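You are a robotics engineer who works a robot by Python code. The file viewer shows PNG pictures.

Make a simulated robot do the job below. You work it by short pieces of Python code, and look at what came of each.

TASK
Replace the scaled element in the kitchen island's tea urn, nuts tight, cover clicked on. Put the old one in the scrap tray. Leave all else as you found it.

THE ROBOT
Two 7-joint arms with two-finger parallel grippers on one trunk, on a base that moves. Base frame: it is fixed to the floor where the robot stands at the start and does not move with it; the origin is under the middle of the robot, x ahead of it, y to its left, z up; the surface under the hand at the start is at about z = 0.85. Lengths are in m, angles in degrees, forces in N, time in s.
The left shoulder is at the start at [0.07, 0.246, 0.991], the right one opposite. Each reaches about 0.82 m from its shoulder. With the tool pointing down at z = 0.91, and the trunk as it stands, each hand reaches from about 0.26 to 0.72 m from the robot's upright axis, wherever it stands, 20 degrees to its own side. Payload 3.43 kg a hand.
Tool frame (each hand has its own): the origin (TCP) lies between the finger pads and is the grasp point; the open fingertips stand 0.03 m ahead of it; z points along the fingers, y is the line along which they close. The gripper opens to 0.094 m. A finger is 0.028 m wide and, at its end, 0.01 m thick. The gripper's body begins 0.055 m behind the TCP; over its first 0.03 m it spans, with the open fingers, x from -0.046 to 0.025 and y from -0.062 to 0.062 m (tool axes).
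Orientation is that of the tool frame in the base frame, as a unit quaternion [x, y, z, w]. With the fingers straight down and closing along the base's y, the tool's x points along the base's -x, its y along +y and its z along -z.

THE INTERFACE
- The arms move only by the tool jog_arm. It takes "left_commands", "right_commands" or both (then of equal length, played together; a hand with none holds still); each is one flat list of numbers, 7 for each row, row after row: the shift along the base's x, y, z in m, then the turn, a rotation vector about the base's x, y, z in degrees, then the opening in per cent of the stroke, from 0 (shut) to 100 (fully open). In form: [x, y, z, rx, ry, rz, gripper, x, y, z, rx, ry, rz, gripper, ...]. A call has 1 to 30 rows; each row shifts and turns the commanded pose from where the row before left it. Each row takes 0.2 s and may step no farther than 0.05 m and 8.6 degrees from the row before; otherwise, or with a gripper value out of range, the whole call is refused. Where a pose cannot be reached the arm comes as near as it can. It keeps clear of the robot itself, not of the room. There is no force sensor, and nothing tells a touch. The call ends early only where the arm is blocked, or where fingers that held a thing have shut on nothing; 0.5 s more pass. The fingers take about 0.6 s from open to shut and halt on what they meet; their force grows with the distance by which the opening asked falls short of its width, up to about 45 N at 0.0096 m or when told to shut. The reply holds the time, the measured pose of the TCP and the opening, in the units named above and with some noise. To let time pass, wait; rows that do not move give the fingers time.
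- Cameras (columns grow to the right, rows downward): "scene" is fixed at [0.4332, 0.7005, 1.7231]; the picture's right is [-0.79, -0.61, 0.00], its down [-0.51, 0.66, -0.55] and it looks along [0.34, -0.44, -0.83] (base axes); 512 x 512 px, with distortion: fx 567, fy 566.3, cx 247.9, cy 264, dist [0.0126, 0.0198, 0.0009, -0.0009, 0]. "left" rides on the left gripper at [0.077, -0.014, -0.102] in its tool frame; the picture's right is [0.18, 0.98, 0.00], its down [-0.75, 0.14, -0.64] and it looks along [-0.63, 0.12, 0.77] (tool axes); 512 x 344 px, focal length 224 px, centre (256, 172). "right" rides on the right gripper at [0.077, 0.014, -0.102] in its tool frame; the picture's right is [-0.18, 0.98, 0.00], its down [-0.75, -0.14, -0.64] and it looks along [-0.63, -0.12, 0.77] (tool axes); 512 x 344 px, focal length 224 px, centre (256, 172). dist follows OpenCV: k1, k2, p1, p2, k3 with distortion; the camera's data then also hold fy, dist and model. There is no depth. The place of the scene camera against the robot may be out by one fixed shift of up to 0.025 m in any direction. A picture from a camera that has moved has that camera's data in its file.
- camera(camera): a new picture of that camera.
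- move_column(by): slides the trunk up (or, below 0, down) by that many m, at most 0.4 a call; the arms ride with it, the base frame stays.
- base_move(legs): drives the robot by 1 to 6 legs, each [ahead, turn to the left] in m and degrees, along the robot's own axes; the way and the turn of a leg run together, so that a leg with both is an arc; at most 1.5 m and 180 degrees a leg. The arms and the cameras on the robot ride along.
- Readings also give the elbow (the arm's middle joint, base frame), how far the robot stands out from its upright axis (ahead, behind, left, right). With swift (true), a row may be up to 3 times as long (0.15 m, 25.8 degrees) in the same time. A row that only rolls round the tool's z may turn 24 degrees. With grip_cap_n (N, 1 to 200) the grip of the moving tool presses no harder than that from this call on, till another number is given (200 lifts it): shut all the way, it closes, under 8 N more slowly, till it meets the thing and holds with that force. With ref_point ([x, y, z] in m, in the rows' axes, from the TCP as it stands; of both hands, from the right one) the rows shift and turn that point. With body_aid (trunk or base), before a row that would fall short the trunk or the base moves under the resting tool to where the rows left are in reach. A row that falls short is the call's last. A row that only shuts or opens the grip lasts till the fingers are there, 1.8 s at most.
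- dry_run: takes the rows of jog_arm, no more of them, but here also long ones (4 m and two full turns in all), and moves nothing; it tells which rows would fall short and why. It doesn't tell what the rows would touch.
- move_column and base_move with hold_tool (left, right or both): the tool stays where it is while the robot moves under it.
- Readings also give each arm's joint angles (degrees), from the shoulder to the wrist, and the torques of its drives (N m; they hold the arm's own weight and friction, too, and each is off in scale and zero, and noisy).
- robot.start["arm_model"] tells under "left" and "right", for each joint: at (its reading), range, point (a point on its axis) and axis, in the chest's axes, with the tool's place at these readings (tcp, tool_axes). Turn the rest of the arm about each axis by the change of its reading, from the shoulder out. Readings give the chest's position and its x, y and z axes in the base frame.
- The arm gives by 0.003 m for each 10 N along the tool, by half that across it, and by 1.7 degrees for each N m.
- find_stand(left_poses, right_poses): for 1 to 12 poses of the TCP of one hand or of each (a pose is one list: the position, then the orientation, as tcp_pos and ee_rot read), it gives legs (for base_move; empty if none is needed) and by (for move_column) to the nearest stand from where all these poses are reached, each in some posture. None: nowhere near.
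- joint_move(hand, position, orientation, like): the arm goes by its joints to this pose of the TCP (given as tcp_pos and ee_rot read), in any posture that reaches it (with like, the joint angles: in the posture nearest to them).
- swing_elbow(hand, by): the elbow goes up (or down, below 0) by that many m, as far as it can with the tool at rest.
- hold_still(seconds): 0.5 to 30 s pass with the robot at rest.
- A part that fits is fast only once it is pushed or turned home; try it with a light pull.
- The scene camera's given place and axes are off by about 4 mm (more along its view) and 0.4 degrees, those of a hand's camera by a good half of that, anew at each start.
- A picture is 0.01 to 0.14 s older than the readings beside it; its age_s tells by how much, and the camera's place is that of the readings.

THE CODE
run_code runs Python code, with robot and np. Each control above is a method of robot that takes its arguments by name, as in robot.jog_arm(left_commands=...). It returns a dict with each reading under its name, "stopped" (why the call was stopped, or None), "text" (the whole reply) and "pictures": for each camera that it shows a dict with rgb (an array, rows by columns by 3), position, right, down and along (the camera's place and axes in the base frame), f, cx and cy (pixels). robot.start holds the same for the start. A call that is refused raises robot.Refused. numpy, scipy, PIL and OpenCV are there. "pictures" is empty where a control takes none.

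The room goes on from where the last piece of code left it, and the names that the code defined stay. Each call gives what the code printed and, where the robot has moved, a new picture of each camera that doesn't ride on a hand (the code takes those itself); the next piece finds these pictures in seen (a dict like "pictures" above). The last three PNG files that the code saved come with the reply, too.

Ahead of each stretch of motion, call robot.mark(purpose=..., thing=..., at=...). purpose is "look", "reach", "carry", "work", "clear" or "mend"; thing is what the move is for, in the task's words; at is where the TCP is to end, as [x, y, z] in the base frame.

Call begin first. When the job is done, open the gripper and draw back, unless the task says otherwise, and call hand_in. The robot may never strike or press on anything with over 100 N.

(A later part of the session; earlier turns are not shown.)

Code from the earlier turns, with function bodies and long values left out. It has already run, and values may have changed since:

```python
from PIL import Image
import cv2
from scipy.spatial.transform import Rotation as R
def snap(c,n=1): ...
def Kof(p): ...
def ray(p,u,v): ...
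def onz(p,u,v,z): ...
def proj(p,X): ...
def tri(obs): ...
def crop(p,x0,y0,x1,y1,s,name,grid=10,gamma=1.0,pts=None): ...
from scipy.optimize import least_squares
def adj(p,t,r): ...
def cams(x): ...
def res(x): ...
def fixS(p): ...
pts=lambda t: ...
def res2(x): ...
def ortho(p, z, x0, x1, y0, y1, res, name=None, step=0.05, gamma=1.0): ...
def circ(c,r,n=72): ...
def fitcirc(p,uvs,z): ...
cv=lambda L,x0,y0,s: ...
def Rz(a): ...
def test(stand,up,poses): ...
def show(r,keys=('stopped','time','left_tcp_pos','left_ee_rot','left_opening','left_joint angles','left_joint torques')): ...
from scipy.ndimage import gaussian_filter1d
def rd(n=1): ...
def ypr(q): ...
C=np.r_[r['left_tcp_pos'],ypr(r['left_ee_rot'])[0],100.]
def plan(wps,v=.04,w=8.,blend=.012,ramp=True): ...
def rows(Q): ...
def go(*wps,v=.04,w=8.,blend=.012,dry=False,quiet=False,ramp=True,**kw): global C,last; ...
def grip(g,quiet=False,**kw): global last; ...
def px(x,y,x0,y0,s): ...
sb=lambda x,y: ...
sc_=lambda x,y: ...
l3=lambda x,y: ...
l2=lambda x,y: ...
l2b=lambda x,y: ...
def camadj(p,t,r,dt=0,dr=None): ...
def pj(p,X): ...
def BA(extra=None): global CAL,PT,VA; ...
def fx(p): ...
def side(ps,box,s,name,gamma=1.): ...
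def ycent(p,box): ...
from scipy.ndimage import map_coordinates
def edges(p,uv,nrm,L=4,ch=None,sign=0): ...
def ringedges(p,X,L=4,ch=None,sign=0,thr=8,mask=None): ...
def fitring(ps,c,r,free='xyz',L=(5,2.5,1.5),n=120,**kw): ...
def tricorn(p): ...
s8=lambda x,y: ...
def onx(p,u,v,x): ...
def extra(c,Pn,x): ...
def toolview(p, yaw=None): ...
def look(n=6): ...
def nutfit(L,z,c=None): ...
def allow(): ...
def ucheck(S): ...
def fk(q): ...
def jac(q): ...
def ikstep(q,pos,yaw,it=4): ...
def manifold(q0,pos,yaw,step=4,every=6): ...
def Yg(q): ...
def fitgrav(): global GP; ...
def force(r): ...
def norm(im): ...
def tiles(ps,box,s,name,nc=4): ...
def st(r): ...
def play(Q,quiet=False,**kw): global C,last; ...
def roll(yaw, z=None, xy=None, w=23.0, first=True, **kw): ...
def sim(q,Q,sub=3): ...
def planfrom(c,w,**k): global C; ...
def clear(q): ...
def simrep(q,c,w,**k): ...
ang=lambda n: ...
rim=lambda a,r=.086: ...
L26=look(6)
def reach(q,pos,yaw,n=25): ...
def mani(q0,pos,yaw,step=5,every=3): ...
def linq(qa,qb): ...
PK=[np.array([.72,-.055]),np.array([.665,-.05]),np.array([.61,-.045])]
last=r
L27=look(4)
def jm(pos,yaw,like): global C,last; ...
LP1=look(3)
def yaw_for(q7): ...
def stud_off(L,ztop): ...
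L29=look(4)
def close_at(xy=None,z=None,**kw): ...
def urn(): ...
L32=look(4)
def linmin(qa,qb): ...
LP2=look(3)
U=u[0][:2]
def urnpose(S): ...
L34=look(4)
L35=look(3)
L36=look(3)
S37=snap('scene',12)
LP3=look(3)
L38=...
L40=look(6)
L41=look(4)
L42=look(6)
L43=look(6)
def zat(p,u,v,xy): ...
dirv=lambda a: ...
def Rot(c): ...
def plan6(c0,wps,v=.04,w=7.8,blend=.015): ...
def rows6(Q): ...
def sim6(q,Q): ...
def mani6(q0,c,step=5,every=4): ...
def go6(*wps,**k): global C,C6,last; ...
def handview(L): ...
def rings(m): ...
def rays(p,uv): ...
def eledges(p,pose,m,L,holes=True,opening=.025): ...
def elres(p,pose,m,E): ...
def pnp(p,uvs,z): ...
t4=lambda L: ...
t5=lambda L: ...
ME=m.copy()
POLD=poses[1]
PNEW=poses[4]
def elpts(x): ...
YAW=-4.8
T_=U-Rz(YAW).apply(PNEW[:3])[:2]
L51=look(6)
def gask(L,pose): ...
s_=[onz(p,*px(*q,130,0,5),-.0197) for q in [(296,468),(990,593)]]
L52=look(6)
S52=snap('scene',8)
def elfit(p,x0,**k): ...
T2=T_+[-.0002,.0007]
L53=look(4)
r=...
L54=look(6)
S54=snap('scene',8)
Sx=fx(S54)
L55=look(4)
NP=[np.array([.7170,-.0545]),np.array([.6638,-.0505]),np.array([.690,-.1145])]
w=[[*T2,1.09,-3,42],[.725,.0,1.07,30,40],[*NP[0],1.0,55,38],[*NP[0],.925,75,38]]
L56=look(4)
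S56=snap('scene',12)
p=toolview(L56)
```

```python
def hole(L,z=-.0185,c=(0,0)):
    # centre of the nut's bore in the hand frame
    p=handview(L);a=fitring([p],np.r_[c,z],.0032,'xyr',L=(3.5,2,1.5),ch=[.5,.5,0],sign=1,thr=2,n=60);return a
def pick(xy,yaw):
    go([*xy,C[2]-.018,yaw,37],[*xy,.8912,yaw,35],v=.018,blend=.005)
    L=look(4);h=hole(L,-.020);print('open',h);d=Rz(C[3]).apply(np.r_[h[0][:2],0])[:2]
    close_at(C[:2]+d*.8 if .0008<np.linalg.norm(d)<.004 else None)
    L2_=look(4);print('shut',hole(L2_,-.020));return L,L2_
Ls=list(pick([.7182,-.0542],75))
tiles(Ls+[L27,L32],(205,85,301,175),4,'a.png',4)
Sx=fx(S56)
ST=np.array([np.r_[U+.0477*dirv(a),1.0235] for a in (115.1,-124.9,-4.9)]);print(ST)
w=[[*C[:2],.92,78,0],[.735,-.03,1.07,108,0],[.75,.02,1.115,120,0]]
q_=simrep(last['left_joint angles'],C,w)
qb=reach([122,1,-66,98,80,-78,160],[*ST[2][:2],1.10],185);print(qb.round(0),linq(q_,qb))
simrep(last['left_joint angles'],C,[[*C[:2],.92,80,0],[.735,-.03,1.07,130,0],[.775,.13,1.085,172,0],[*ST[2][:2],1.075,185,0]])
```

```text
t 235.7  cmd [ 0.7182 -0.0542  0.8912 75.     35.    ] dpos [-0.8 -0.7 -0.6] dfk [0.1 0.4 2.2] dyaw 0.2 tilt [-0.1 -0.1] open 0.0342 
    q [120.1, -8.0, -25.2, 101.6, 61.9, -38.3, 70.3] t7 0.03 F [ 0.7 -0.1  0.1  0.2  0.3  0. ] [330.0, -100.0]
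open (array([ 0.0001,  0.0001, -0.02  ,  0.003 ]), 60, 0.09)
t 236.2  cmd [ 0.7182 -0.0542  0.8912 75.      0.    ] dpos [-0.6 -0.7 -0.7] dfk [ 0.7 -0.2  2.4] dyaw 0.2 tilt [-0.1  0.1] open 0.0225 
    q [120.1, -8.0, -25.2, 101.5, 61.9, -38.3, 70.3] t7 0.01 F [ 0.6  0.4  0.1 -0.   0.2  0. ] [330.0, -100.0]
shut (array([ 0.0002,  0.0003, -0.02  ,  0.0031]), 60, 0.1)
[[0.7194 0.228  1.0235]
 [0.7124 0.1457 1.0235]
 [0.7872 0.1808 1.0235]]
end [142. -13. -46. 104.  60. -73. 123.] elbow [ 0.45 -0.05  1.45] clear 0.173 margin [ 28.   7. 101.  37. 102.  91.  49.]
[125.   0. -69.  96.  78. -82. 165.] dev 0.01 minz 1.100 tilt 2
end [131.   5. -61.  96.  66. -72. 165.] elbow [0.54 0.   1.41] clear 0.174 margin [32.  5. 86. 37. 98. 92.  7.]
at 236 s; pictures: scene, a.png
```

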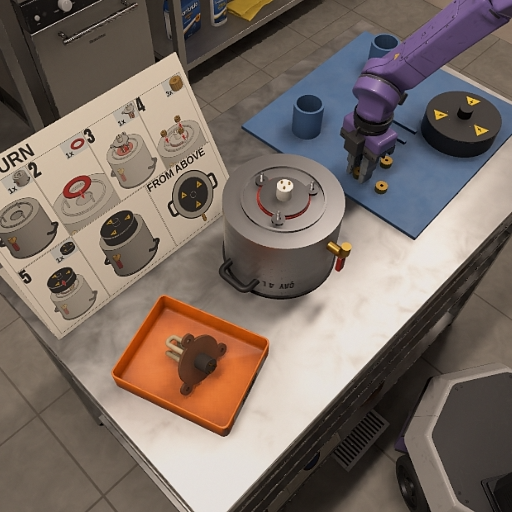

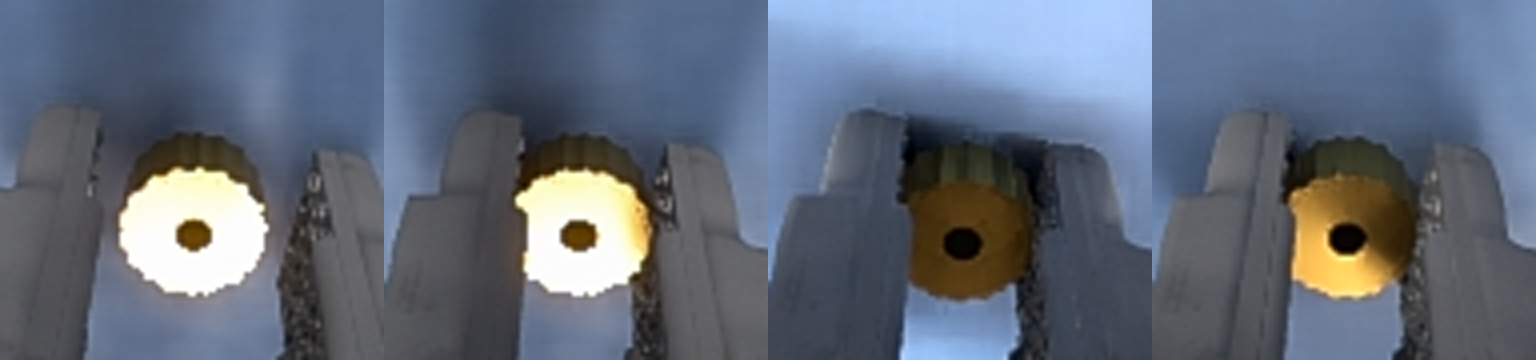

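```python
SA=ST[2][:2].copy()
robot.mark(purpose='carry',thing='first nut',at=[*SA,1.044])
w=[[*C[:2],.92,80,0],[.735,-.03,1.07,126,0],[.778,.13,1.09,166,0],[*SA,1.085,176,0],[*SA,1.068,178,0]]
go(*w,dry=True);go(*w,blend=.008);print(last['left_elbow'])
L57=look(6);S57=snap('scene',8);print(hole(L57,-.02));urn()
p=toolview(L57)
def studpts(): return np.concatenate([np.r_[circ(s_,.002,10),circ([*s_[:2],1.0075],.003,14)] for s_ in ST]+[circ([*U,1.0035],.0433,90)])
crop(p,150,50,360,205,6,'a.png',20,.8,pj(p,studpts()));crop(S57,240,140,310,210,14,'b.png',10,.7)
```

```text
every row is in reach
t 239.8  cmd [  0.7872   0.1808   1.068  178.       0.    ] dpos [-1.5 -0.9 -0.2] dfk [-1.8  0.6  2.6] dyaw 0.2 tilt [0.1 0.1] open 0.0225 
    q [134.3, 7.2, -58.4, 97.0, 60.3, -68.0, 159.5] t7 -0.04 F [ 0.5  0.1 -0.1  0.1 -0.  -0. ] [360.0, -10.0]
[0.5379, 0.0192, 1.4176]
(array([-0.0003, -0.001 , -0.02  ,  0.0023]), 44, 0.29)
   urn [0.7398 0.1847] (105, 0.14)
at 240 s; pictures: scene, a.png, b.png
```

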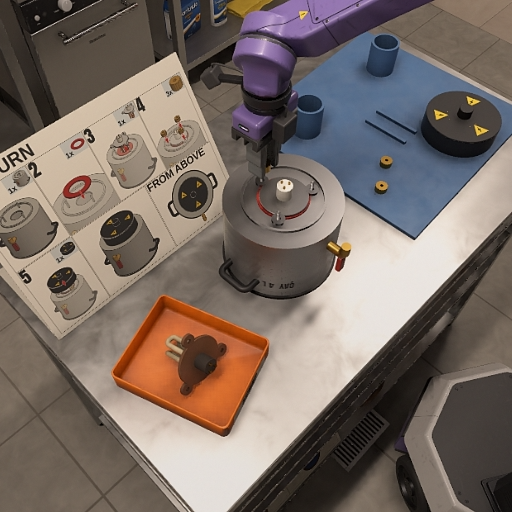

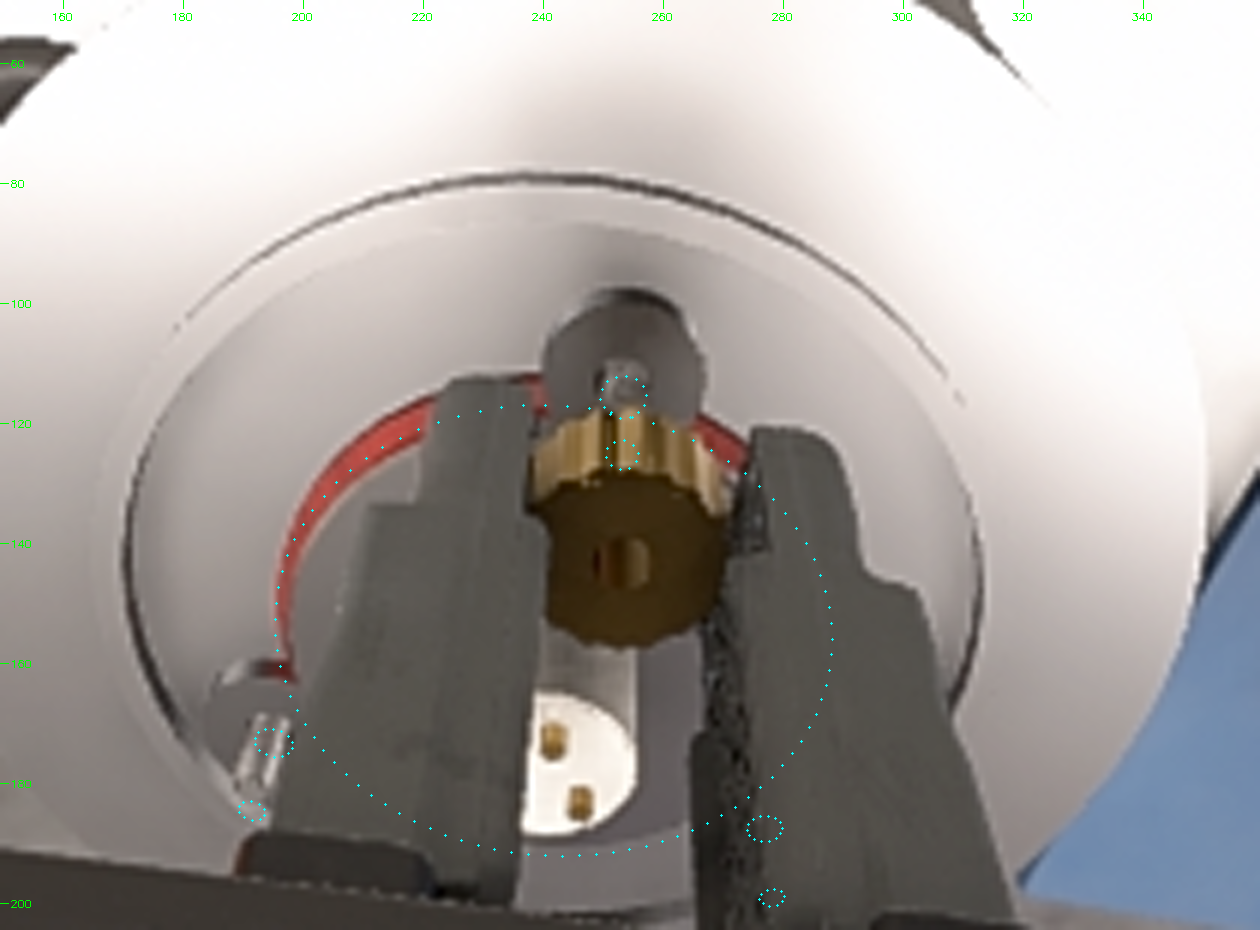

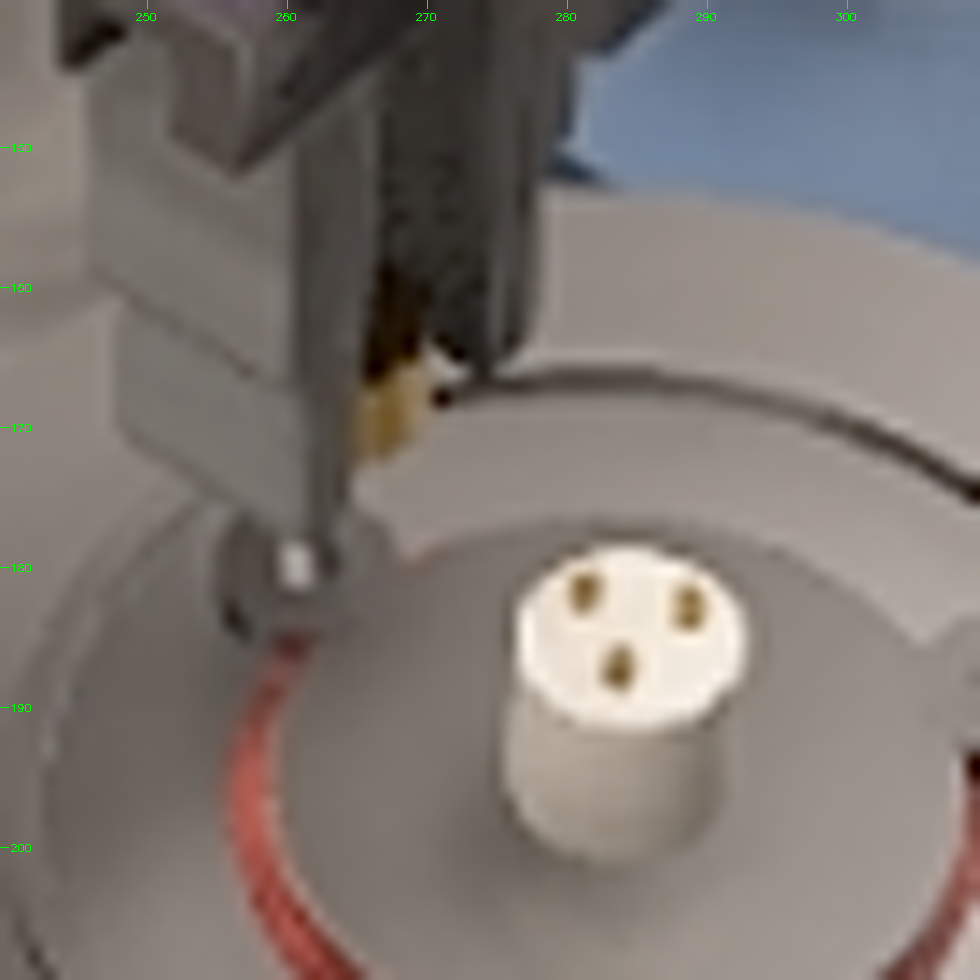

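```python
def notfinger(p,W,opening):
    c=p['C'];Rm=Rz(c[3]).as_matrix();Wh=(W-c[:3])@Rm;cam=(p['position']-c[:3])@Rm;ok=np.ones(len(W),bool)
    for t in np.linspace(0.02,.8,60):
        Y=Wh+(cam-Wh)*t
        ok&=~((np.abs(Y[:,0])<.018)&(Y[:,2]>-.035)&(np.abs(Y[:,1])<opening/2+np.where(Y[:,2]>-.006,.021,.015)))
        ok&=~((Y[:,0]>-.028)&(Y[:,2]>.05)&(np.abs(Y[:,1])<.07))
    return ok
def urnfeat(p,d,L):
    op=p['r']['left_opening'];F={}
    for n,r in (('o',RO),('i',RI)):
        X=circ(np.r_[U,1.002]+d,r,200);nr=(X-np.r_[U,1.002]-d)/r;face=((p['position']-X)*nr).sum(1)*(1 if n=='o' else -1)
        uv=pj(p,X);tg=np.roll(uv,-1,0)-np.roll(uv,1,0);nn=np.stack([tg[:,1],-tg[:,0]],1);nn/=np.linalg.norm(nn,axis=1)[:,None]
        t=np.arange(-L-3,L+3.01,.25);P_=uv[:,None]+t[None,:,None]*nn[:,None]
        I=map_coordinates(p['rgb'].mean(-1),[P_[...,1],P_[...,0]],order=1,mode='nearest');g=gaussian_filter1d(I,3,axis=1,order=2)*16
        g[:,:12]=0;g[:,-12:]=0;k=g.argmax(1);ok=(g.max(1)>9)&(face>.004)&(face<.075)&notfinger(p,X,op)&(uv[:,1]>4)
        F[n]=(uv+t[k][:,None]*nn)[ok]
    X=circ(np.r_[U,1.0035]+d,.0433,160);nr=(X-np.r_[U,1.0035]-d)/.0433;face=((p['position']-X)*nr).sum(1);X[face>0,2]-=.003
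    uv=pj(p,X);uv0=pj(p,X-nr*.001);nn=uv-uv0;nn/=np.linalg.norm(nn,axis=1)[:,None]
    e,g,off=edges(p,uv,nn,L,[1,-1,0],-1);ok=(g>12)&(np.abs(off)<L-.3)&notfinger(p,X,op)
    for s_ in ST:
        for h in (1.005,1.012,1.02):
            Y=X+(p['position']-X)*((h-X[:,2])/(p['position'][2]-X[:,2]))[:,None];ok&=np.linalg.norm(Y[:,:2]-s_[:2],axis=1)>.0145
    F['g']=e[ok];F['gz']=X[ok,2]-d[2];return F
def urnres(p,d,F,ro,ri):
    out=[]
    for n,r in (('o',ro),('i',ri),('g',.0433)):
        if len(F[n]):
            D=rays(p,F[n]);t=((F['gz'] if n=='g' else 1.002)+d[2]-p['position'][2])/D[:,2]
            out.append((np.linalg.norm((p['position']+D*t[:,None])[:,:2]-U-d[:2],axis=1)-r)/t*224)
    return np.concatenate(out)
def urnoff(L,freer=False,quiet=False):
    p=toolview(L);r=L['r'];dz=-((r['left_tcp_pos'][2]-L['C'][2])+(fk(r['left_joint angles'])[0][2]-L['C'][2]-.0018))/2;d=np.array([0,0,dz]);rr=[RO,RI]
    for l in (3.5,2,1.5):
        F=urnfeat(p,d,l)
        f=lambda x:np.r_[urnres(p,x[:3],F,*(x[3:] if freer else rr)),np.full(16,(x[2]-dz)/.0007*.1)]
        s=least_squares(f,np.r_[d,rr] if freer else d,loss='cauchy',f_scale=.3,x_scale=.001);d=s.x[:3]
    if not quiet:print('urn offset mm',(s.x*1e3).round(1),'dz prior %.1f'%(dz*1e3),[len(F[k]) for k in 'oig'],np.median(np.abs(s.fun)).round(2))
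    return d
RO,RI=.072,.066
for L in (L34,L35,L36,L38,L40,L53,L55,L57):urnoff(L,True)
```

```text
urn offset mm [ 0.4  1.2  0.6 71.4 65.9] dz prior 0.8 [2, 21, 51] 0.11
urn offset mm [ 1.6 -0.1  1.  71.  65.5] dz prior 0.7 [21, 23, 38] 0.06
urn offset mm [-0.6 -0.6 -0.8 71.9 66. ] dz prior 0.1 [0, 28, 61] 0.13
urn offset mm [ 0.6 -0.4 -0.  72.  65.6] dz prior -0.1 [0, 50, 56] 0.08
urn offset mm [-1.7  0.2  0.1 72.  65.6] dz prior 0.6 [0, 59, 48] 0.12
urn offset mm [ 0.8  0.7 -0.3 72.4 65.5] dz prior -0.5 [0, 55, 36] 0.08
urn offset mm [ 2.  -0.2  1.7 72.  65.4] dz prior 1.5 [0, 57, 38] 0.08
urn offset mm [ 2.3  0.1 -0.3 71.  65.4] dz prior -0.3 [27, 24, 1] 0.02
at 240 s; pictures: none, as the robot has not moved
```

```python
RO,RI=.071,.0655
def nuterr(L,k,inh):
    d=urnoff(L);e=ST[k][:2]+d[:2]-(L['C'][:2]+Rz(L['C'][3]).apply(np.r_[inh,0])[:2]);print('   stud-nut mm',(e*1e3).round(1));return e
def seat(k,inh,L):
    e=nuterr(L,k,inh);go([*(C[:2]+.7*e),1.0598,C[3],0],v=.005)
    L=look(4);e=nuterr(L,k,inh);out=[L]
    if np.linalg.norm(e)>.0012:
        go([*(C[:2]+e),1.0592,C[3],0]);L=look(4);e=nuterr(L,k,inh);out=[L]
    xy=C[:2]+.8*e
    r=go([*xy,1.058,C[3],0],[*xy,1.052,C[3],0],v=.0028,blend=0,ramp=False);L=look(4);e=nuterr(L,k,inh);out.append(L)
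    if force(r)[2]>-4:
        r=go([*xy,1.0432,C[3],0],v=.004,ramp=False);L=look(4);nuterr(L,k,inh);out.append(L)
    urn();return out
Ls=seat(2,[.0002,.0003],L57)
tiles(Ls,(205,85,301,175),5,'a.png',3)
```

```text
urn offset mm [ 1.7 -0.  -0.3] dz prior -0.3 [52, 22, 1] 0.01
   stud-nut mm [1.9 0.3]
t 240.8  cmd [  0.7885   0.1809   1.0598 178.       0.    ] dpos [0.3 0.9 0.4] dfk [-0.8  1.6  2.1] dyaw 0.1 tilt [0.1 0. ] open 0.0225 
    q [133.4, 8.2, -57.8, 96.4, 60.4, -67.1, 159.0] t7 -0.09 F [ 0.7  0.   0.1 -0.   0.  -0.1] [360.0, -10.0]
urn offset mm [ 0.4 -1.4 -0.1] dz prior -0.3 [55, 19, 0] 0.04
   stud-nut mm [-0.8 -1.2]
t 241.3  cmd [  0.7878   0.1797   1.0592 178.       0.    ] dpos [ 0.5 -0.3 -0.5] dfk [-0.8  1.6  1.1] dyaw 0.1 tilt [0.1 0.1] open 0.0225 
    q [133.3, 8.0, -57.6, 96.7, 60.4, -66.7, 158.9] t7 0.0 F [ 0.  -0.7  0.5  0.1 -0.1  0. ] [360.0, -10.0]
urn offset mm [ 0.3 -0.7  0.8] dz prior 0.6 [56, 18, 0] 0.03
   stud-nut mm [-0.1  0.6]
t 242.7  cmd [  0.7877   0.1802   1.052  178.       0.    ] dpos [-0.1  0.4 -0.3] dfk [-1.2  1.1  0.9] dyaw 0.1 tilt [0.1 0.1] open 0.0225 
    q [132.7, 8.4, -57.1, 96.9, 60.6, -65.6, 158.2] t7 -0.01 F [-0.7 -0.8  0.9  0.2 -0.1  0. ] [360.0, -20.0]
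urn offset mm [ 0.4 -0.5  0.7] dz prior 0.6 [55, 18, 0] 0.04
   stud-nut mm [0.1 0.3]
t 243.5  cmd [  0.7877   0.1802   1.0432 178.       0.    ] dpos [-0.  -0.5  1.1] dfk [-0.5  0.5  2.6] dyaw 0.1 tilt [0.1 0.1] open 0.0225 
    q [132.0, 8.9, -56.5, 96.7, 60.7, -64.8, 157.9] t7 -0.07 F [ 1.  -0.9 -1.7 -0.1  0.  -0. ] [360.0, -20.0]
urn offset mm [-0.2 -0.5 -0.7] dz prior -0.9 [58, 18, 0] 0.21
   stud-nut mm [-0.5  0.3]
   urn [0.7397 0.1846] (108, 0.15)
at 244 s; pictures: scene, a.png
```

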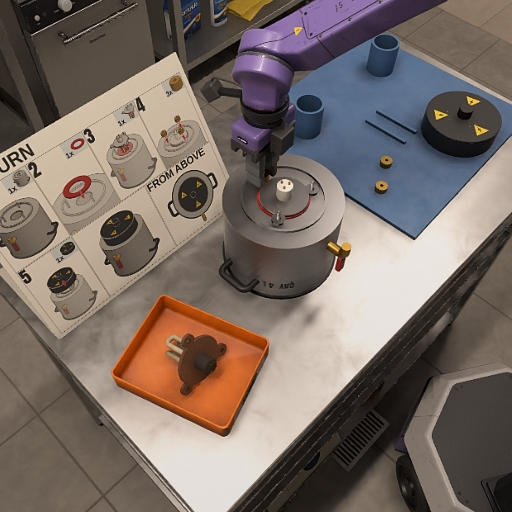

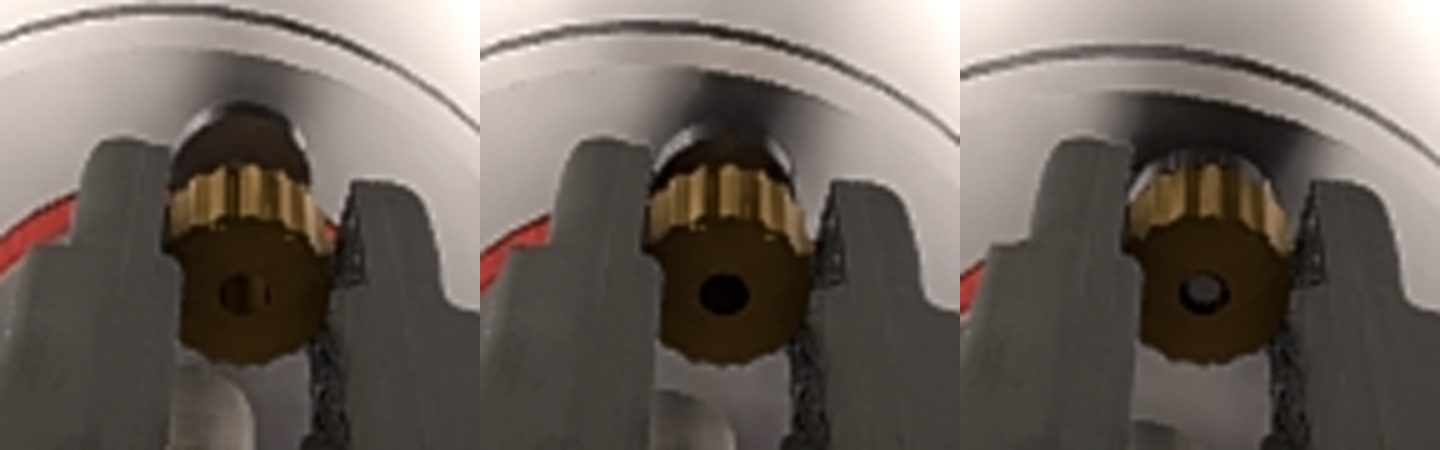

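```python
robot.mark(purpose='work',thing='first nut',at=[*C[:2],1.0395])
u0=urn();y0=C[3];r=roll(y0-50,z=1.0415);u=urn()
Ls=[Ls[-1]]
if np.linalg.norm(u-u0)<.001 and r['left_joint torques'][6]>-.25:
    r=roll(yaw_for(-166));TOT=y0-C[3];print(TOT);urn();Ls.append(look(4))
    grip(34);roll(yaw_for(167),z=1.0425);Ls.append(look(4));print(stud_off(Ls[-1],1.023));urn()
tiles(Ls,(225,105,281,165),9,'a.png',3)
```

```text
urn [0.7397 0.1846] (107, 0.13)
t 244.7  cmd [  0.7877   0.1802   1.0415 128.       0.    ] dpos [-0.  -0.6  2.6] dfk [0.8 0.7 3.8] dyaw 0.3 tilt [0.  0.3] open 0.0225 
    q [137.1, 12.6, -52.5, 96.5, 50.1, -60.3, 112.3] t7 -0.07 F [ 0.8 -2.6 -4.4 -0.1 -0.1 -0. ] [330.0, -70.0]
   urn [0.7397 0.1846] (105, 0.14)
t 248.4  cmd [   0.7877    0.1802    1.0415 -223.        0.    ] dpos [-0.7  0.6  1. ] dfk [0.3 0.2 2.4] dyaw 19.0 tilt [-0.   0.1] open 0.0225 
    q [169.8, 44.4, -34.5, 96.5, -19.8, -61.3, -172.6] t7 -0.05 F [ 0.3 -1.2  0.4 -0.1 -0.  -0. ] [0.0, -360.0]
401.0
   urn [0.7397 0.1846] (107, 0.15)
t 249.4  cmd [   0.7877    0.1802    1.0415 -223.       34.    ] dpos [ 0.7 -0.7 -0.4] dfk [-0.6  0.1  1.4] dyaw 19.1 tilt [0.1 0. ] open 0.0324 
    q [169.7, 44.4, -34.5, 96.6, -19.8, -61.3, -172.4] t7 -0.06 F [-0.1  0.5  1.  -0.  -0.1 -0. ] [0.0, -360.0]
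t 253.5  cmd [  0.7877   0.1802   1.0425 176.      34.    ] dpos [ 1.9 -0.5  0. ] dfk [1.1 0.4 1.7] dyaw 19.2 tilt [ 0.2 -0.1] open 0.0324 
    q [122.1, 3.8, -63.8, 96.1, 77.5, -74.1, 170.9] t7 -0.01 F [ 0.4  0.1  0.1 -0.   0.   0. ] [360.0, 0.0]
(array([-0.001 ,  0.0012]), array([-0.0012,  0.0012]), (56, 0.2), np.float64(0.011664646787416995))
   urn [0.7397 0.1845] (112, 0.15)
at 254 s; pictures: scene, a.png
```

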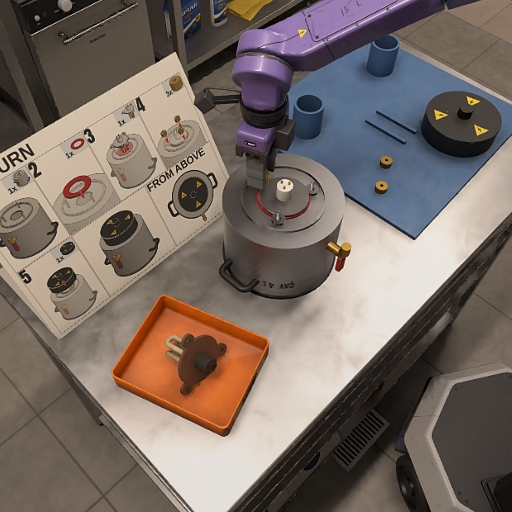

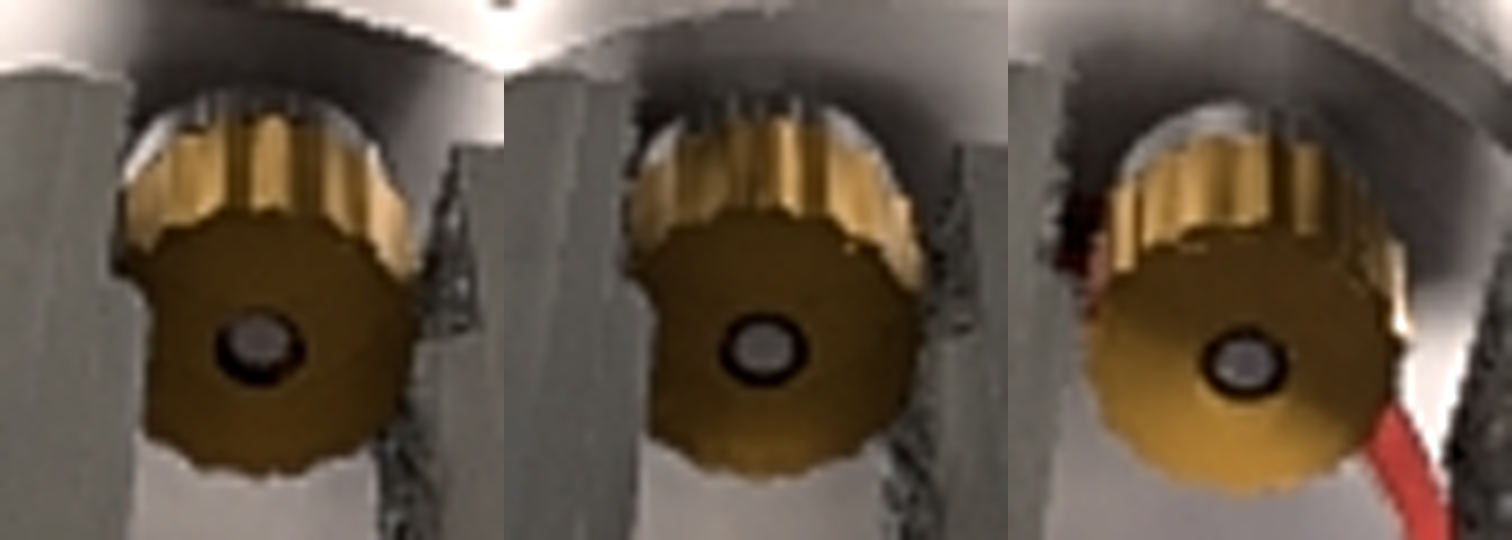

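```python
C[3]=195.2;TOT=382;Ls=[]
zg=1.0425
for k in (1,2):
    grip(0,quiet=True);y0=C[3]
    r=roll(-153,z=zg-.0009*k-.0003,xy=[.7872,.1806]);TOT+=y0-C[3];print(TOT);u=urn();Ls.append(look(4))
    if np.linalg.norm(u-u0)>.0012:break
    grip(34,quiet=True);roll(192,z=zg-.0009*k)
Ls.append(look(4));print(stud_off(Ls[-1],1.0215))
tiles(Ls+[L29],(225,105,281,165),7,'a.png',4)
```

```text
t 257.9  cmd [   0.7872    0.1806    1.0413 -153.        0.    ] dpos [3.  0.  0.7] dfk [1.  0.5 1.7] dyaw -0.3 tilt [-0.1  0.2] open 0.0219 
    q [159.6, 33.8, -38.3, 96.5, -1.1, -55.0, -137.3] t7 -0.06 F [-2.3 -2.   1.6 -0.2 -0.  -0. ] [50.0, -350.0]
730.2
   urn [0.7399 0.1843] (114, 0.14)
t 262.7  cmd [  0.7872   0.1806   1.0416 192.      34.    ] dpos [ 1.8 -1.9 -0.3] dfk [-0.  -0.3  1.2] dyaw -0.1 tilt [0.1 0.1] open 0.0322 
    q [121.8, 3.4, -63.9, 96.6, 77.9, -73.9, 167.4] t7 0.0 F [-0.4 -0.2  0.8  0.  -0.2  0. ] [360.0, 0.0]
t 267.1  cmd [   0.7872    0.1806    1.0404 -153.        0.    ] dpos [ 0.  -1.9  0.4] dfk [-0.1  0.2  1.3] dyaw -0.3 tilt [0.  0.1] open 0.0226 
    q [158.7, 32.9, -38.8, 96.7, 1.0, -54.5, -139.0] t7 -0.05 F [-0.2 -0.2 -0.5  0.2  0.1 -0. ] [50.0, -350.0]
1075.2
   urn [0.7399 0.1842] (118, 0.15)
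t 271.7  cmd [  0.7872   0.1806   1.0407 192.      34.    ] dpos [ 0.2 -1.   0.4] dfk [ 0.3 -0.2  1.9] dyaw 0.2 tilt [ 0.2 -0. ] open 0.0317 
    q [121.9, 3.5, -63.8, 96.6, 77.8, -73.7, 167.5] t7 0.01 F [ 0.2  0.3  1.1 -0.1  0.1  0. ] [360.0, 0.0]
(array([ 0.0012, -0.0002]), array([ 0.0006, -0.0002]), (38, 0.14), np.float64(0.011414379539692711))
at 272 s; pictures: scene, a.png
```

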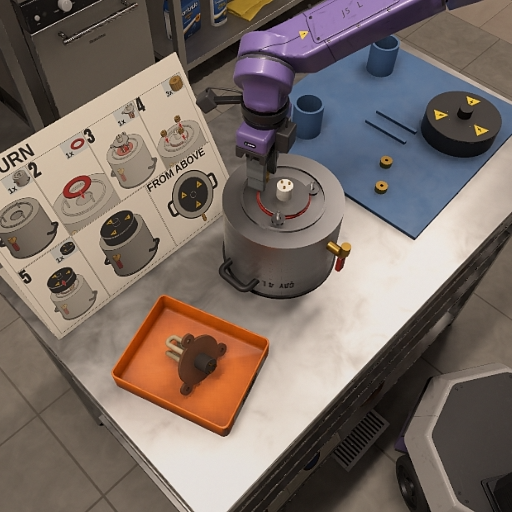

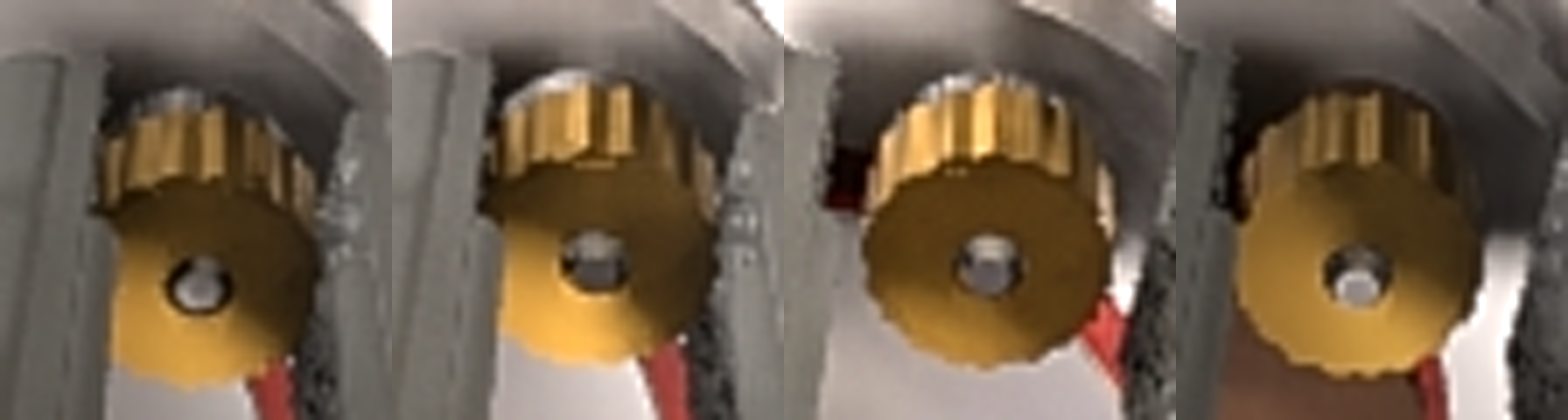

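```python
u0=urn();grip(0,grip_cap_n=15);Ls=[look(3)]
for yaw in (-30,-110,-168):
    y0=C[3];r=roll(yaw,z=1.0399);TOT+=y0-yaw;print(TOT);u=urn();Ls.append(look(3))
    if np.linalg.norm(u-u0)>.001 or r['left_joint torques'][6]<-.17:break
tiles(Ls,(225,105,281,165),7,'a.png',4)
```

```text
urn [0.7398 0.1842] (111, 0.13)
t 272.8  cmd [  0.7872   0.1806   1.0407 192.       0.    ] dpos [-0.1 -1.3  0.2] dfk [-0.  -0.6  1.4] dyaw 0.2 tilt [ 0.2 -0. ] open 0.0228 
    q [121.9, 3.5, -63.7, 96.6, 77.7, -73.7, 167.5] t7 0.01 F [ 1.1  0.  -0.3 -0.1  0.2  0. ] [360.0, 0.0]
t 276.2  cmd [  0.7872   0.1806   1.0399 -30.       0.    ] dpos [ 1.5 -1.   0.6] dfk [ 0.6 -0.7  0.9] dyaw 0.1 tilt [-0.1  0.1] open 0.0221 
    q [139.5, 14.9, -50.3, 96.8, 44.9, -57.7, -43.9] t7 -0.02 F [-2.3 -0.2  2.7  0.2 -0.1  0. ] [170.0, -220.0]
1297.2
   urn [0.7399 0.1842] (105, 0.13)
t 277.7  cmd [   0.7872    0.1806    1.0399 -110.        0.    ] dpos [ 1.3 -0.9 -0.6] dfk [-0.2 -1.   1.9] dyaw -0.3 tilt [0.1 0.2] open 0.0221 
    q [150.8, 24.8, -43.0, 96.8, 19.3, -53.6, -109.0] t7 -0.07 F [-2.3  1.1  2.5  0.2 -0.  -0. ] [90.0, -300.0]
1377.2
   urn [0.74   0.1842] (116, 0.14)
t 279.1  cmd [   0.7872    0.1806    1.0399 -168.        0.    ] dpos [ 0.9 -0.4 -0.7] dfk [-0.4 -0.3  2.1] dyaw 0.1 tilt [0.  0.5] open 0.0221 
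    q [160.1, 34.2, -38.0, 96.9, -2.5, -54.9, -150.8] t7 -0.11 F [-1.5 -0.5  2.1 -0.  -0.2 -0.1] [30.0, -360.0]
1435.2
   urn [0.7399 0.1842] (114, 0.13)
at 279 s; pictures: scene, a.png
```

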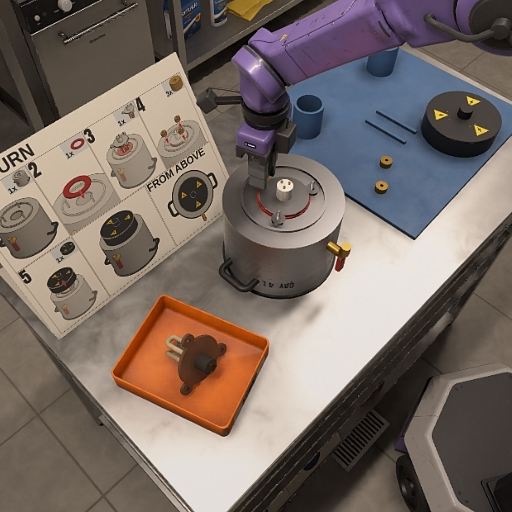

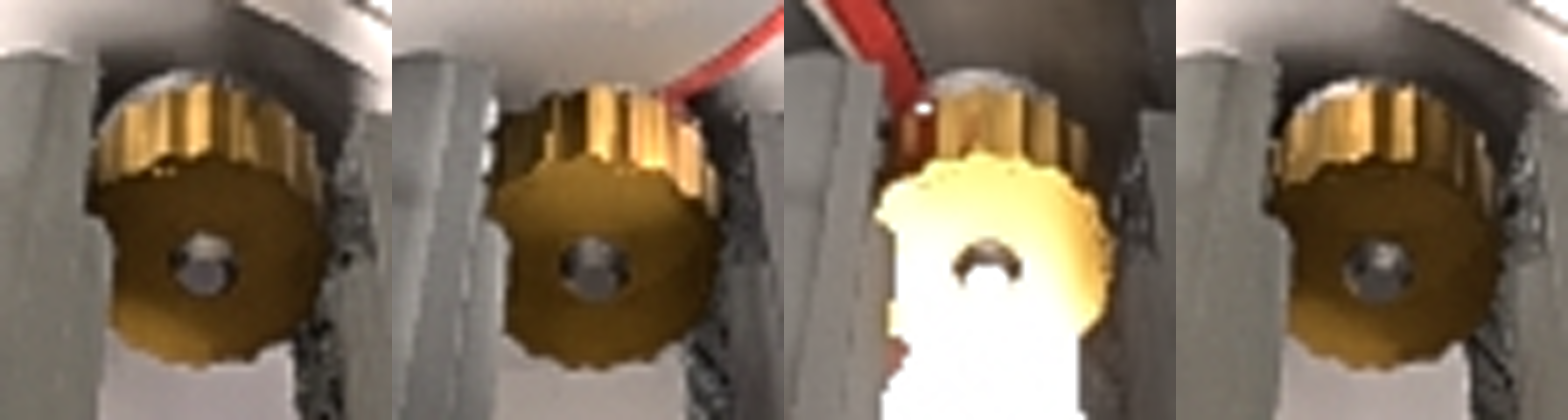

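```python
grip(34,quiet=True);roll(120,z=1.0396,xy=[.7875,.1803]);grip(0);Ls=[look(3)]
for k in range(4):
    y0=C[3];r=go([*C[:3],y0-30,0],w=15,ramp=False);TOT+=30;print(TOT);u=urn();Ls.append(look(3))
    if np.linalg.norm(u-u0)>.001 or r['left_joint torques'][6]<-.17:break
tiles(Ls,(225,105,281,165),6,'a.png',5)
```

```text
t 283.8  cmd [  0.7875   0.1803   1.0396 120.      34.    ] dpos [-1.3 -1.8  0.2] dfk [-0.6 -0.3  1.5] dyaw 0.2 tilt [0.2 0.1] open 0.0324 
    q [125.3, 5.3, -60.9, 96.7, 71.9, -70.0, 96.4] t7 0.01 F [ 0.6 -0.1  0.7  0.   0.1  0. ] [320.0, -70.0]
t 285.0  cmd [  0.7875   0.1803   1.0396 120.       0.    ] dpos [ 0.4 -1.6  0.3] dfk [-0.5  0.4  2.2] dyaw 0.2 tilt [-0.1  0.5] open 0.0224 
    q [125.4, 5.1, -61.0, 97.0, 71.9, -69.5, 96.2] t7 0.03 F [-1.5 -0.4  0.3  0.2  0.1  0.1] [320.0, -70.0]
t 286.0  cmd [ 0.7875  0.1803  1.0396 90.      0.    ] dpos [0.6 1.5 0.1] dfk [-0.1  1.1  2.1] dyaw 0.5 tilt [-0.4  0.2] open 0.023 
    q [127.6, 6.4, -59.4, 97.1, 68.4, -67.2, 67.0] t7 -0.19 F [-2.  -2.  -0.7  0.2 -0.1 -0.2] [290.0, -100.0]
1465.2
   urn [0.7399 0.1841] (113, 0.12)
at 286 s; pictures: scene, a.png
```

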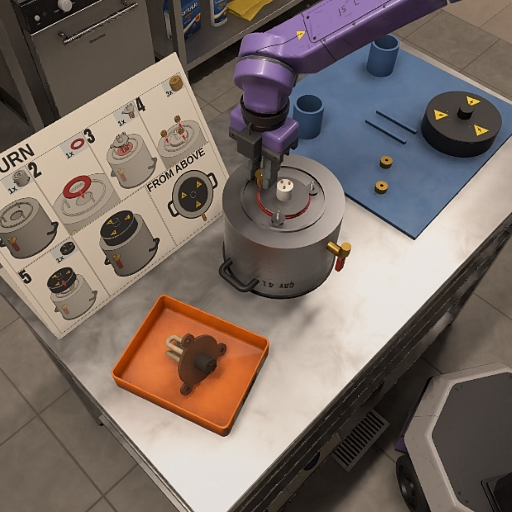

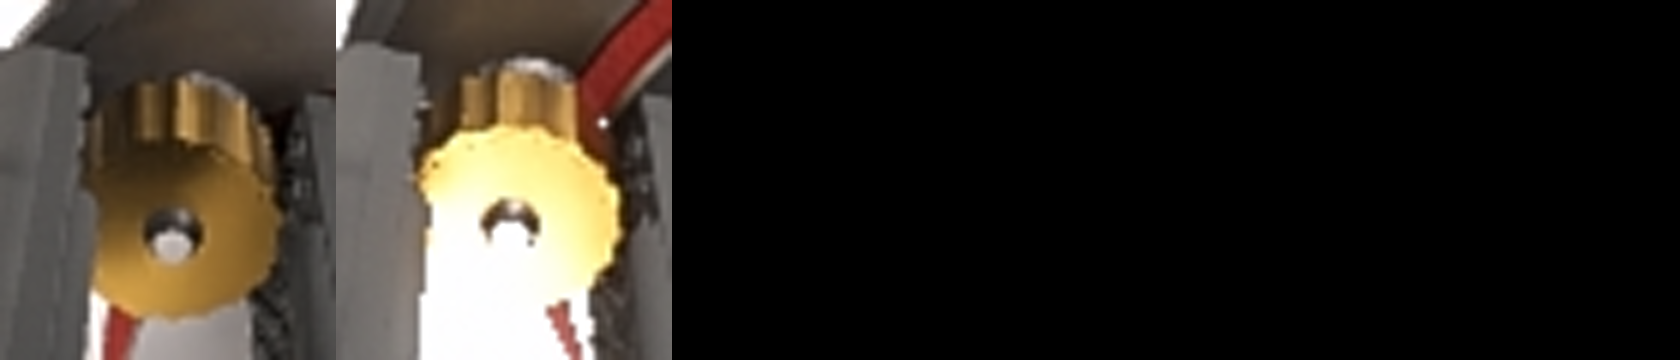

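```python
def tap():
    S=snap('scene',3);p=fx(S);u=urnpose(S)[0][:2];a=fitring([p],onz(p,345.5,247.5,.995),.008,'xy',L=(5,2,1.5),ch=[.5,.5,-1],sign=-1)[0][:2]
    an=np.degrees(np.arctan2(*(U*0+u-a)[::-1]));print('   urn',u,'angle %.2f'%an);return u,an
u0,a0=tap();grip(0,grip_cap_n=200);Ls=[look(3)]
for k in range(4):
    r=go([*C[:3],C[3]-7,0]);TOT+=7;u,an=tap();Ls.append(look(3))
    if np.linalg.norm(u-u0)>.001 or abs(an-a0)>.8:break
tiles(Ls,(225,105,281,165),6,'a.png',5)
```

```text
urn [0.7399 0.1841] angle -7.07
t 286.8  cmd [ 0.7875  0.1803  1.0396 90.      0.    ] dpos [0.7 1.5 0.1] dfk [0.3 0.7 2.2] dyaw 0.1 tilt [-0.2  0.1] open 0.0223 
    q [127.7, 6.6, -59.3, 96.9, 68.3, -67.4, 66.7] t7 -0.03 F [-1.6 -2.2 -0.5  0.2 -0.   0. ] [290.0, -100.0]
t 287.5  cmd [ 0.7875  0.1803  1.0396 83.      0.    ] dpos [0.9 1.5 0.1] dfk [0.1 0.9 1.4] dyaw 0.8 tilt [-0.2  0.1] open 0.0223 
    q [127.4, 6.5, -59.4, 96.9, 68.6, -67.5, 60.3] t7 -0.23 F [-0.8 -3.  -0.3 -0.  -0.  -0.2] [280.0, -110.0]
   urn [0.7399 0.1841] angle -7.08
t 288.2  cmd [ 0.7875  0.1803  1.0396 76.      0.    ] dpos [1.  1.1 0.1] dfk [0.5 0.9 1.9] dyaw 0.8 tilt [-0.2  0.1] open 0.0224 
    q [128.1, 6.9, -58.9, 96.8, 67.3, -66.9, 53.8] t7 -0.39 F [-0.7 -1.9 -0.8  0.  -0.  -0.4] [280.0, -120.0]
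   urn [0.7399 0.1841] angle -7.08
t 288.9  cmd [ 0.7875  0.1803  1.0396 69.      0.    ] dpos [ 0.1 -1.2 -0.1] dfk [-0.1 -0.   1.5] dyaw 0.5 tilt [-0.2  0.1] open 0.0227 
    q [128.9, 7.3, -58.2, 96.9, 65.9, -66.2, 47.0] t7 -0.32 F [-0.9  0.3 -0.7  0.1  0.1 -0.3] [270.0, -120.0]
   urn [0.7399 0.1841] angle -7.08
t 289.6  cmd [ 0.7875  0.1803  1.0396 62.      0.    ] dpos [ 0.2 -1.  -0.1] dfk [-0.1  0.6  1. ] dyaw 0.4 tilt [0.  0.3] open 0.0226 
    q [129.6, 7.9, -57.6, 96.8, 64.4, -65.5, 40.5] t7 -0.2 F [ 0.3  0.3 -0.6  0.1  0.  -0.2] [260.0, -130.0]
   urn [0.74   0.1841] angle -7.08
at 290 s; pictures: scene, a.png
```

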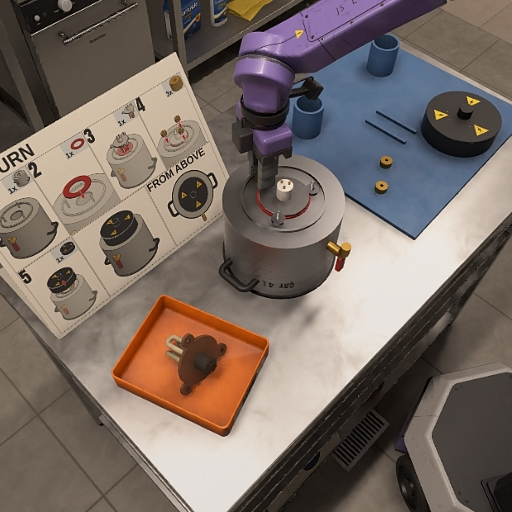

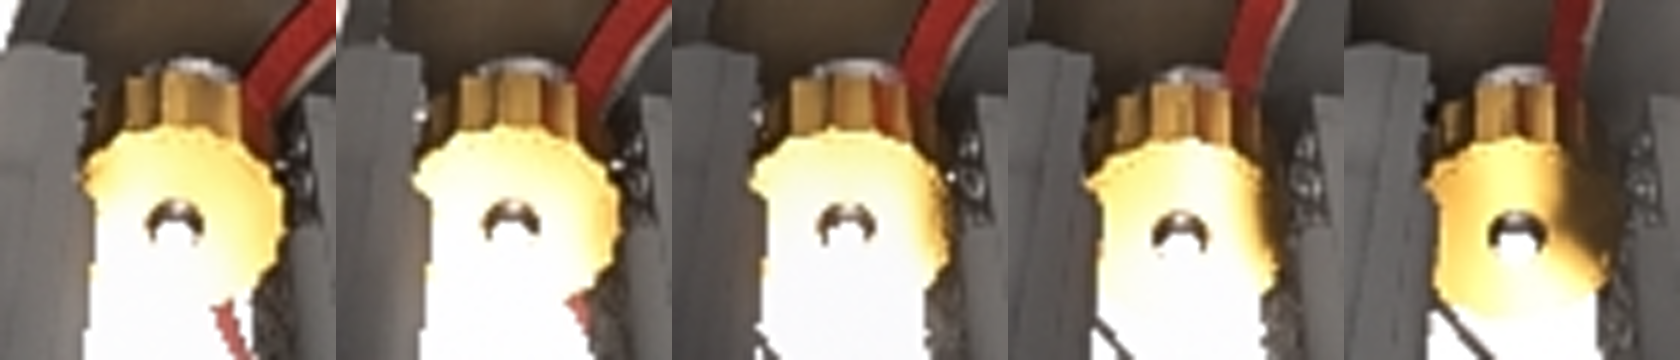

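```python
def knurl(L,ns=(16,),z=-.0195,plot=None):
    p=handview(L);c=fitring([p],[0,0,z],.0117,'xy',L=(4,2.5,2),ch=[.5,.5,-.3],sign=-1,thr=3,mask=lambda e:(np.abs(e[:,0]-253)<11))[0][:3]
    X=circ(c,.0118,360);uv=pj(p,X);nn=uv-pj(p,circ(c,.0108,360));sc=np.linalg.norm(nn,axis=1);nn/=sc[:,None]
    e,g,off=edges(p,uv,nn,2.5);a=np.arange(360);a=(a+180)%360-180
    ok=((np.abs(a)<38)|(np.abs(a)>135))&(g>3);th=np.radians(a[ok]);y=off[ok]/sc[ok];o=[]
    for n in ns:
        A=np.stack([np.cos(n*th),np.sin(n*th),1+0*th,np.cos(th),np.sin(th),np.cos(2*th),np.sin(2*th)],1);x=np.linalg.lstsq(A,y,rcond=None)[0]
        ph=np.degrees(np.arctan2(x[1],x[0]))/n;o.append((n,round(float(np.hypot(*x[:2])),2),round(float(ph%(360/n)),1),round(float((ph+ypr(L['r']['left_ee_rot'])[0])%(360/n)),1)))
    return o
print(knurl(Ls[0],(12,14,15,16,18,20,24)));print(knurl(L26,(12,14,15,16,18,20,24)))
for L in Ls:print(L['C'][3],knurl(L,(16,18,20)))
ims=[]
for L in Ls:
    p=toolview(L);ims.append(ortho(p,1.0202,C[0]-.02,C[0]+.02,C[1]-.024,C[1]+.02,.00013,step=0,gamma=1.5))
Image.fromarray(np.concatenate(ims,1)).save('a.png')
```

```text
[(12, 0.18, 7.8, 7.9), (14, 0.07, 4.8, 17.8), (15, 0.09, 11.2, 5.3), (16, 0.2, 18.7, 18.7), (18, 0.31, 16.2, 6.3), (20, 0.22, 14.7, 14.8), (24, 0.1, 7.8, 7.9)]
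[(12, 0.08, 2.8, 14.4), (14, 0.12, 6.0, 0.5), (15, 0.1, 6.9, 6.5), (16, 0.2, 7.0, 11.1), (18, 0.23, 6.8, 18.4), (20, 0.15, 6.2, 5.8), (24, 0.1, 12.3, 8.9)]
90.0 [(16, 0.2, 18.7, 18.7), (18, 0.31, 16.2, 6.3), (20, 0.22, 14.7, 14.8)]
83.0 [(16, 0.17, 18.3, 12.1), (18, 0.31, 16.0, 19.7), (20, 0.25, 14.2, 8.0)]
76.0 [(16, 0.23, 17.8, 4.6), (18, 0.21, 16.2, 13.0), (20, 0.04, 15.1, 1.8)]
69.0 [(16, 0.24, 6.3, 8.3), (18, 0.25, 5.1, 14.7), (20, 0.09, 3.4, 1.0)]
62.0 [(16, 0.13, 2.1, 19.5), (18, 0.11, 15.9, 18.3), (20, 0.21, 10.4, 0.8)]
at 290 s; pictures: a.png
```

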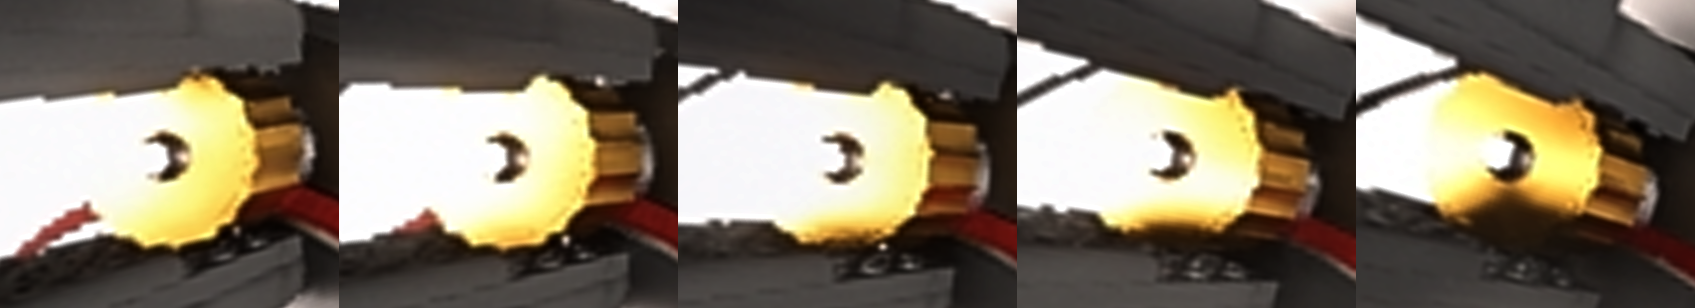

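```python
Ls2=[look(8)]
for d in (3,6):
    r=go([*C[:3],C[3]-d,0]);tap();Ls2.append(look(8))
for L in Ls2:print(L['C'][3],knurl(L,(18,)))
def unwrap(L,z=-.0265,ang=60):
    p=handview(L);c=fitring([p],[0,0,-.0195],.0032,'xy',L=(3.5,2,1.5),ch=[.5,.5,0],sign=1,thr=2,n=60)[0][:2]
    yaw=ypr(L['r']['left_ee_rot'])[0];aw=np.arange(YR-ang,YR+ang,.1);ah=np.radians(aw-yaw+180);zz=np.linspace(z+.009,z-.009,70)
    X=np.stack(np.broadcast_arrays(c[0]+.0117*np.cos(ah)[None],c[1]+.0117*np.sin(ah)[None],zz[:,None]),-1);uv=pj(p,X).astype(np.float32)
    return norm(cv2.remap(p['rgb'],uv[...,0],uv[...,1],cv2.INTER_CUBIC))
YR=70;Image.fromarray(np.concatenate([unwrap(L) for L in Ls+Ls2[1:]],0)).save('a.png')
```

```text
t 290.3  cmd [ 0.7875  0.1803  1.0396 59.      0.    ] dpos [ 0.2 -1.2 -0.1] dfk [-0.3 -0.2  1.3] dyaw 0.2 tilt [-0.   0.2] open 0.0226 
    q [130.0, 8.0, -57.3, 96.9, 63.8, -65.2, 37.4] t7 -0.1 F [-1.3 -1.4  0.5  0.2 -0.1 -0.1] [260.0, -130.0]
   urn [0.7399 0.1841] angle -7.07
t 290.9  cmd [ 0.7875  0.1803  1.0396 53.      0.    ] dpos [ 0.  -1.4 -0.1] dfk [0.  0.3 1.8] dyaw 0.2 tilt [0.  0.3] open 0.022 
    q [130.1, 8.1, -57.3, 96.8, 63.6, -65.2, 31.5] t7 -0.11 F [ 0.7  0.1 -0.1  0.1  0.1 -0.1] [250.0, -140.0]
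   urn [0.7399 0.1841] angle -7.07
62.0 [(18, 0.16, 16.9, 19.2)]
59.0 [(18, 0.18, 4.9, 4.1)]
53.0 [(18, 0.22, 4.4, 17.6)]
at 291 s; pictures: scene, a.png
```

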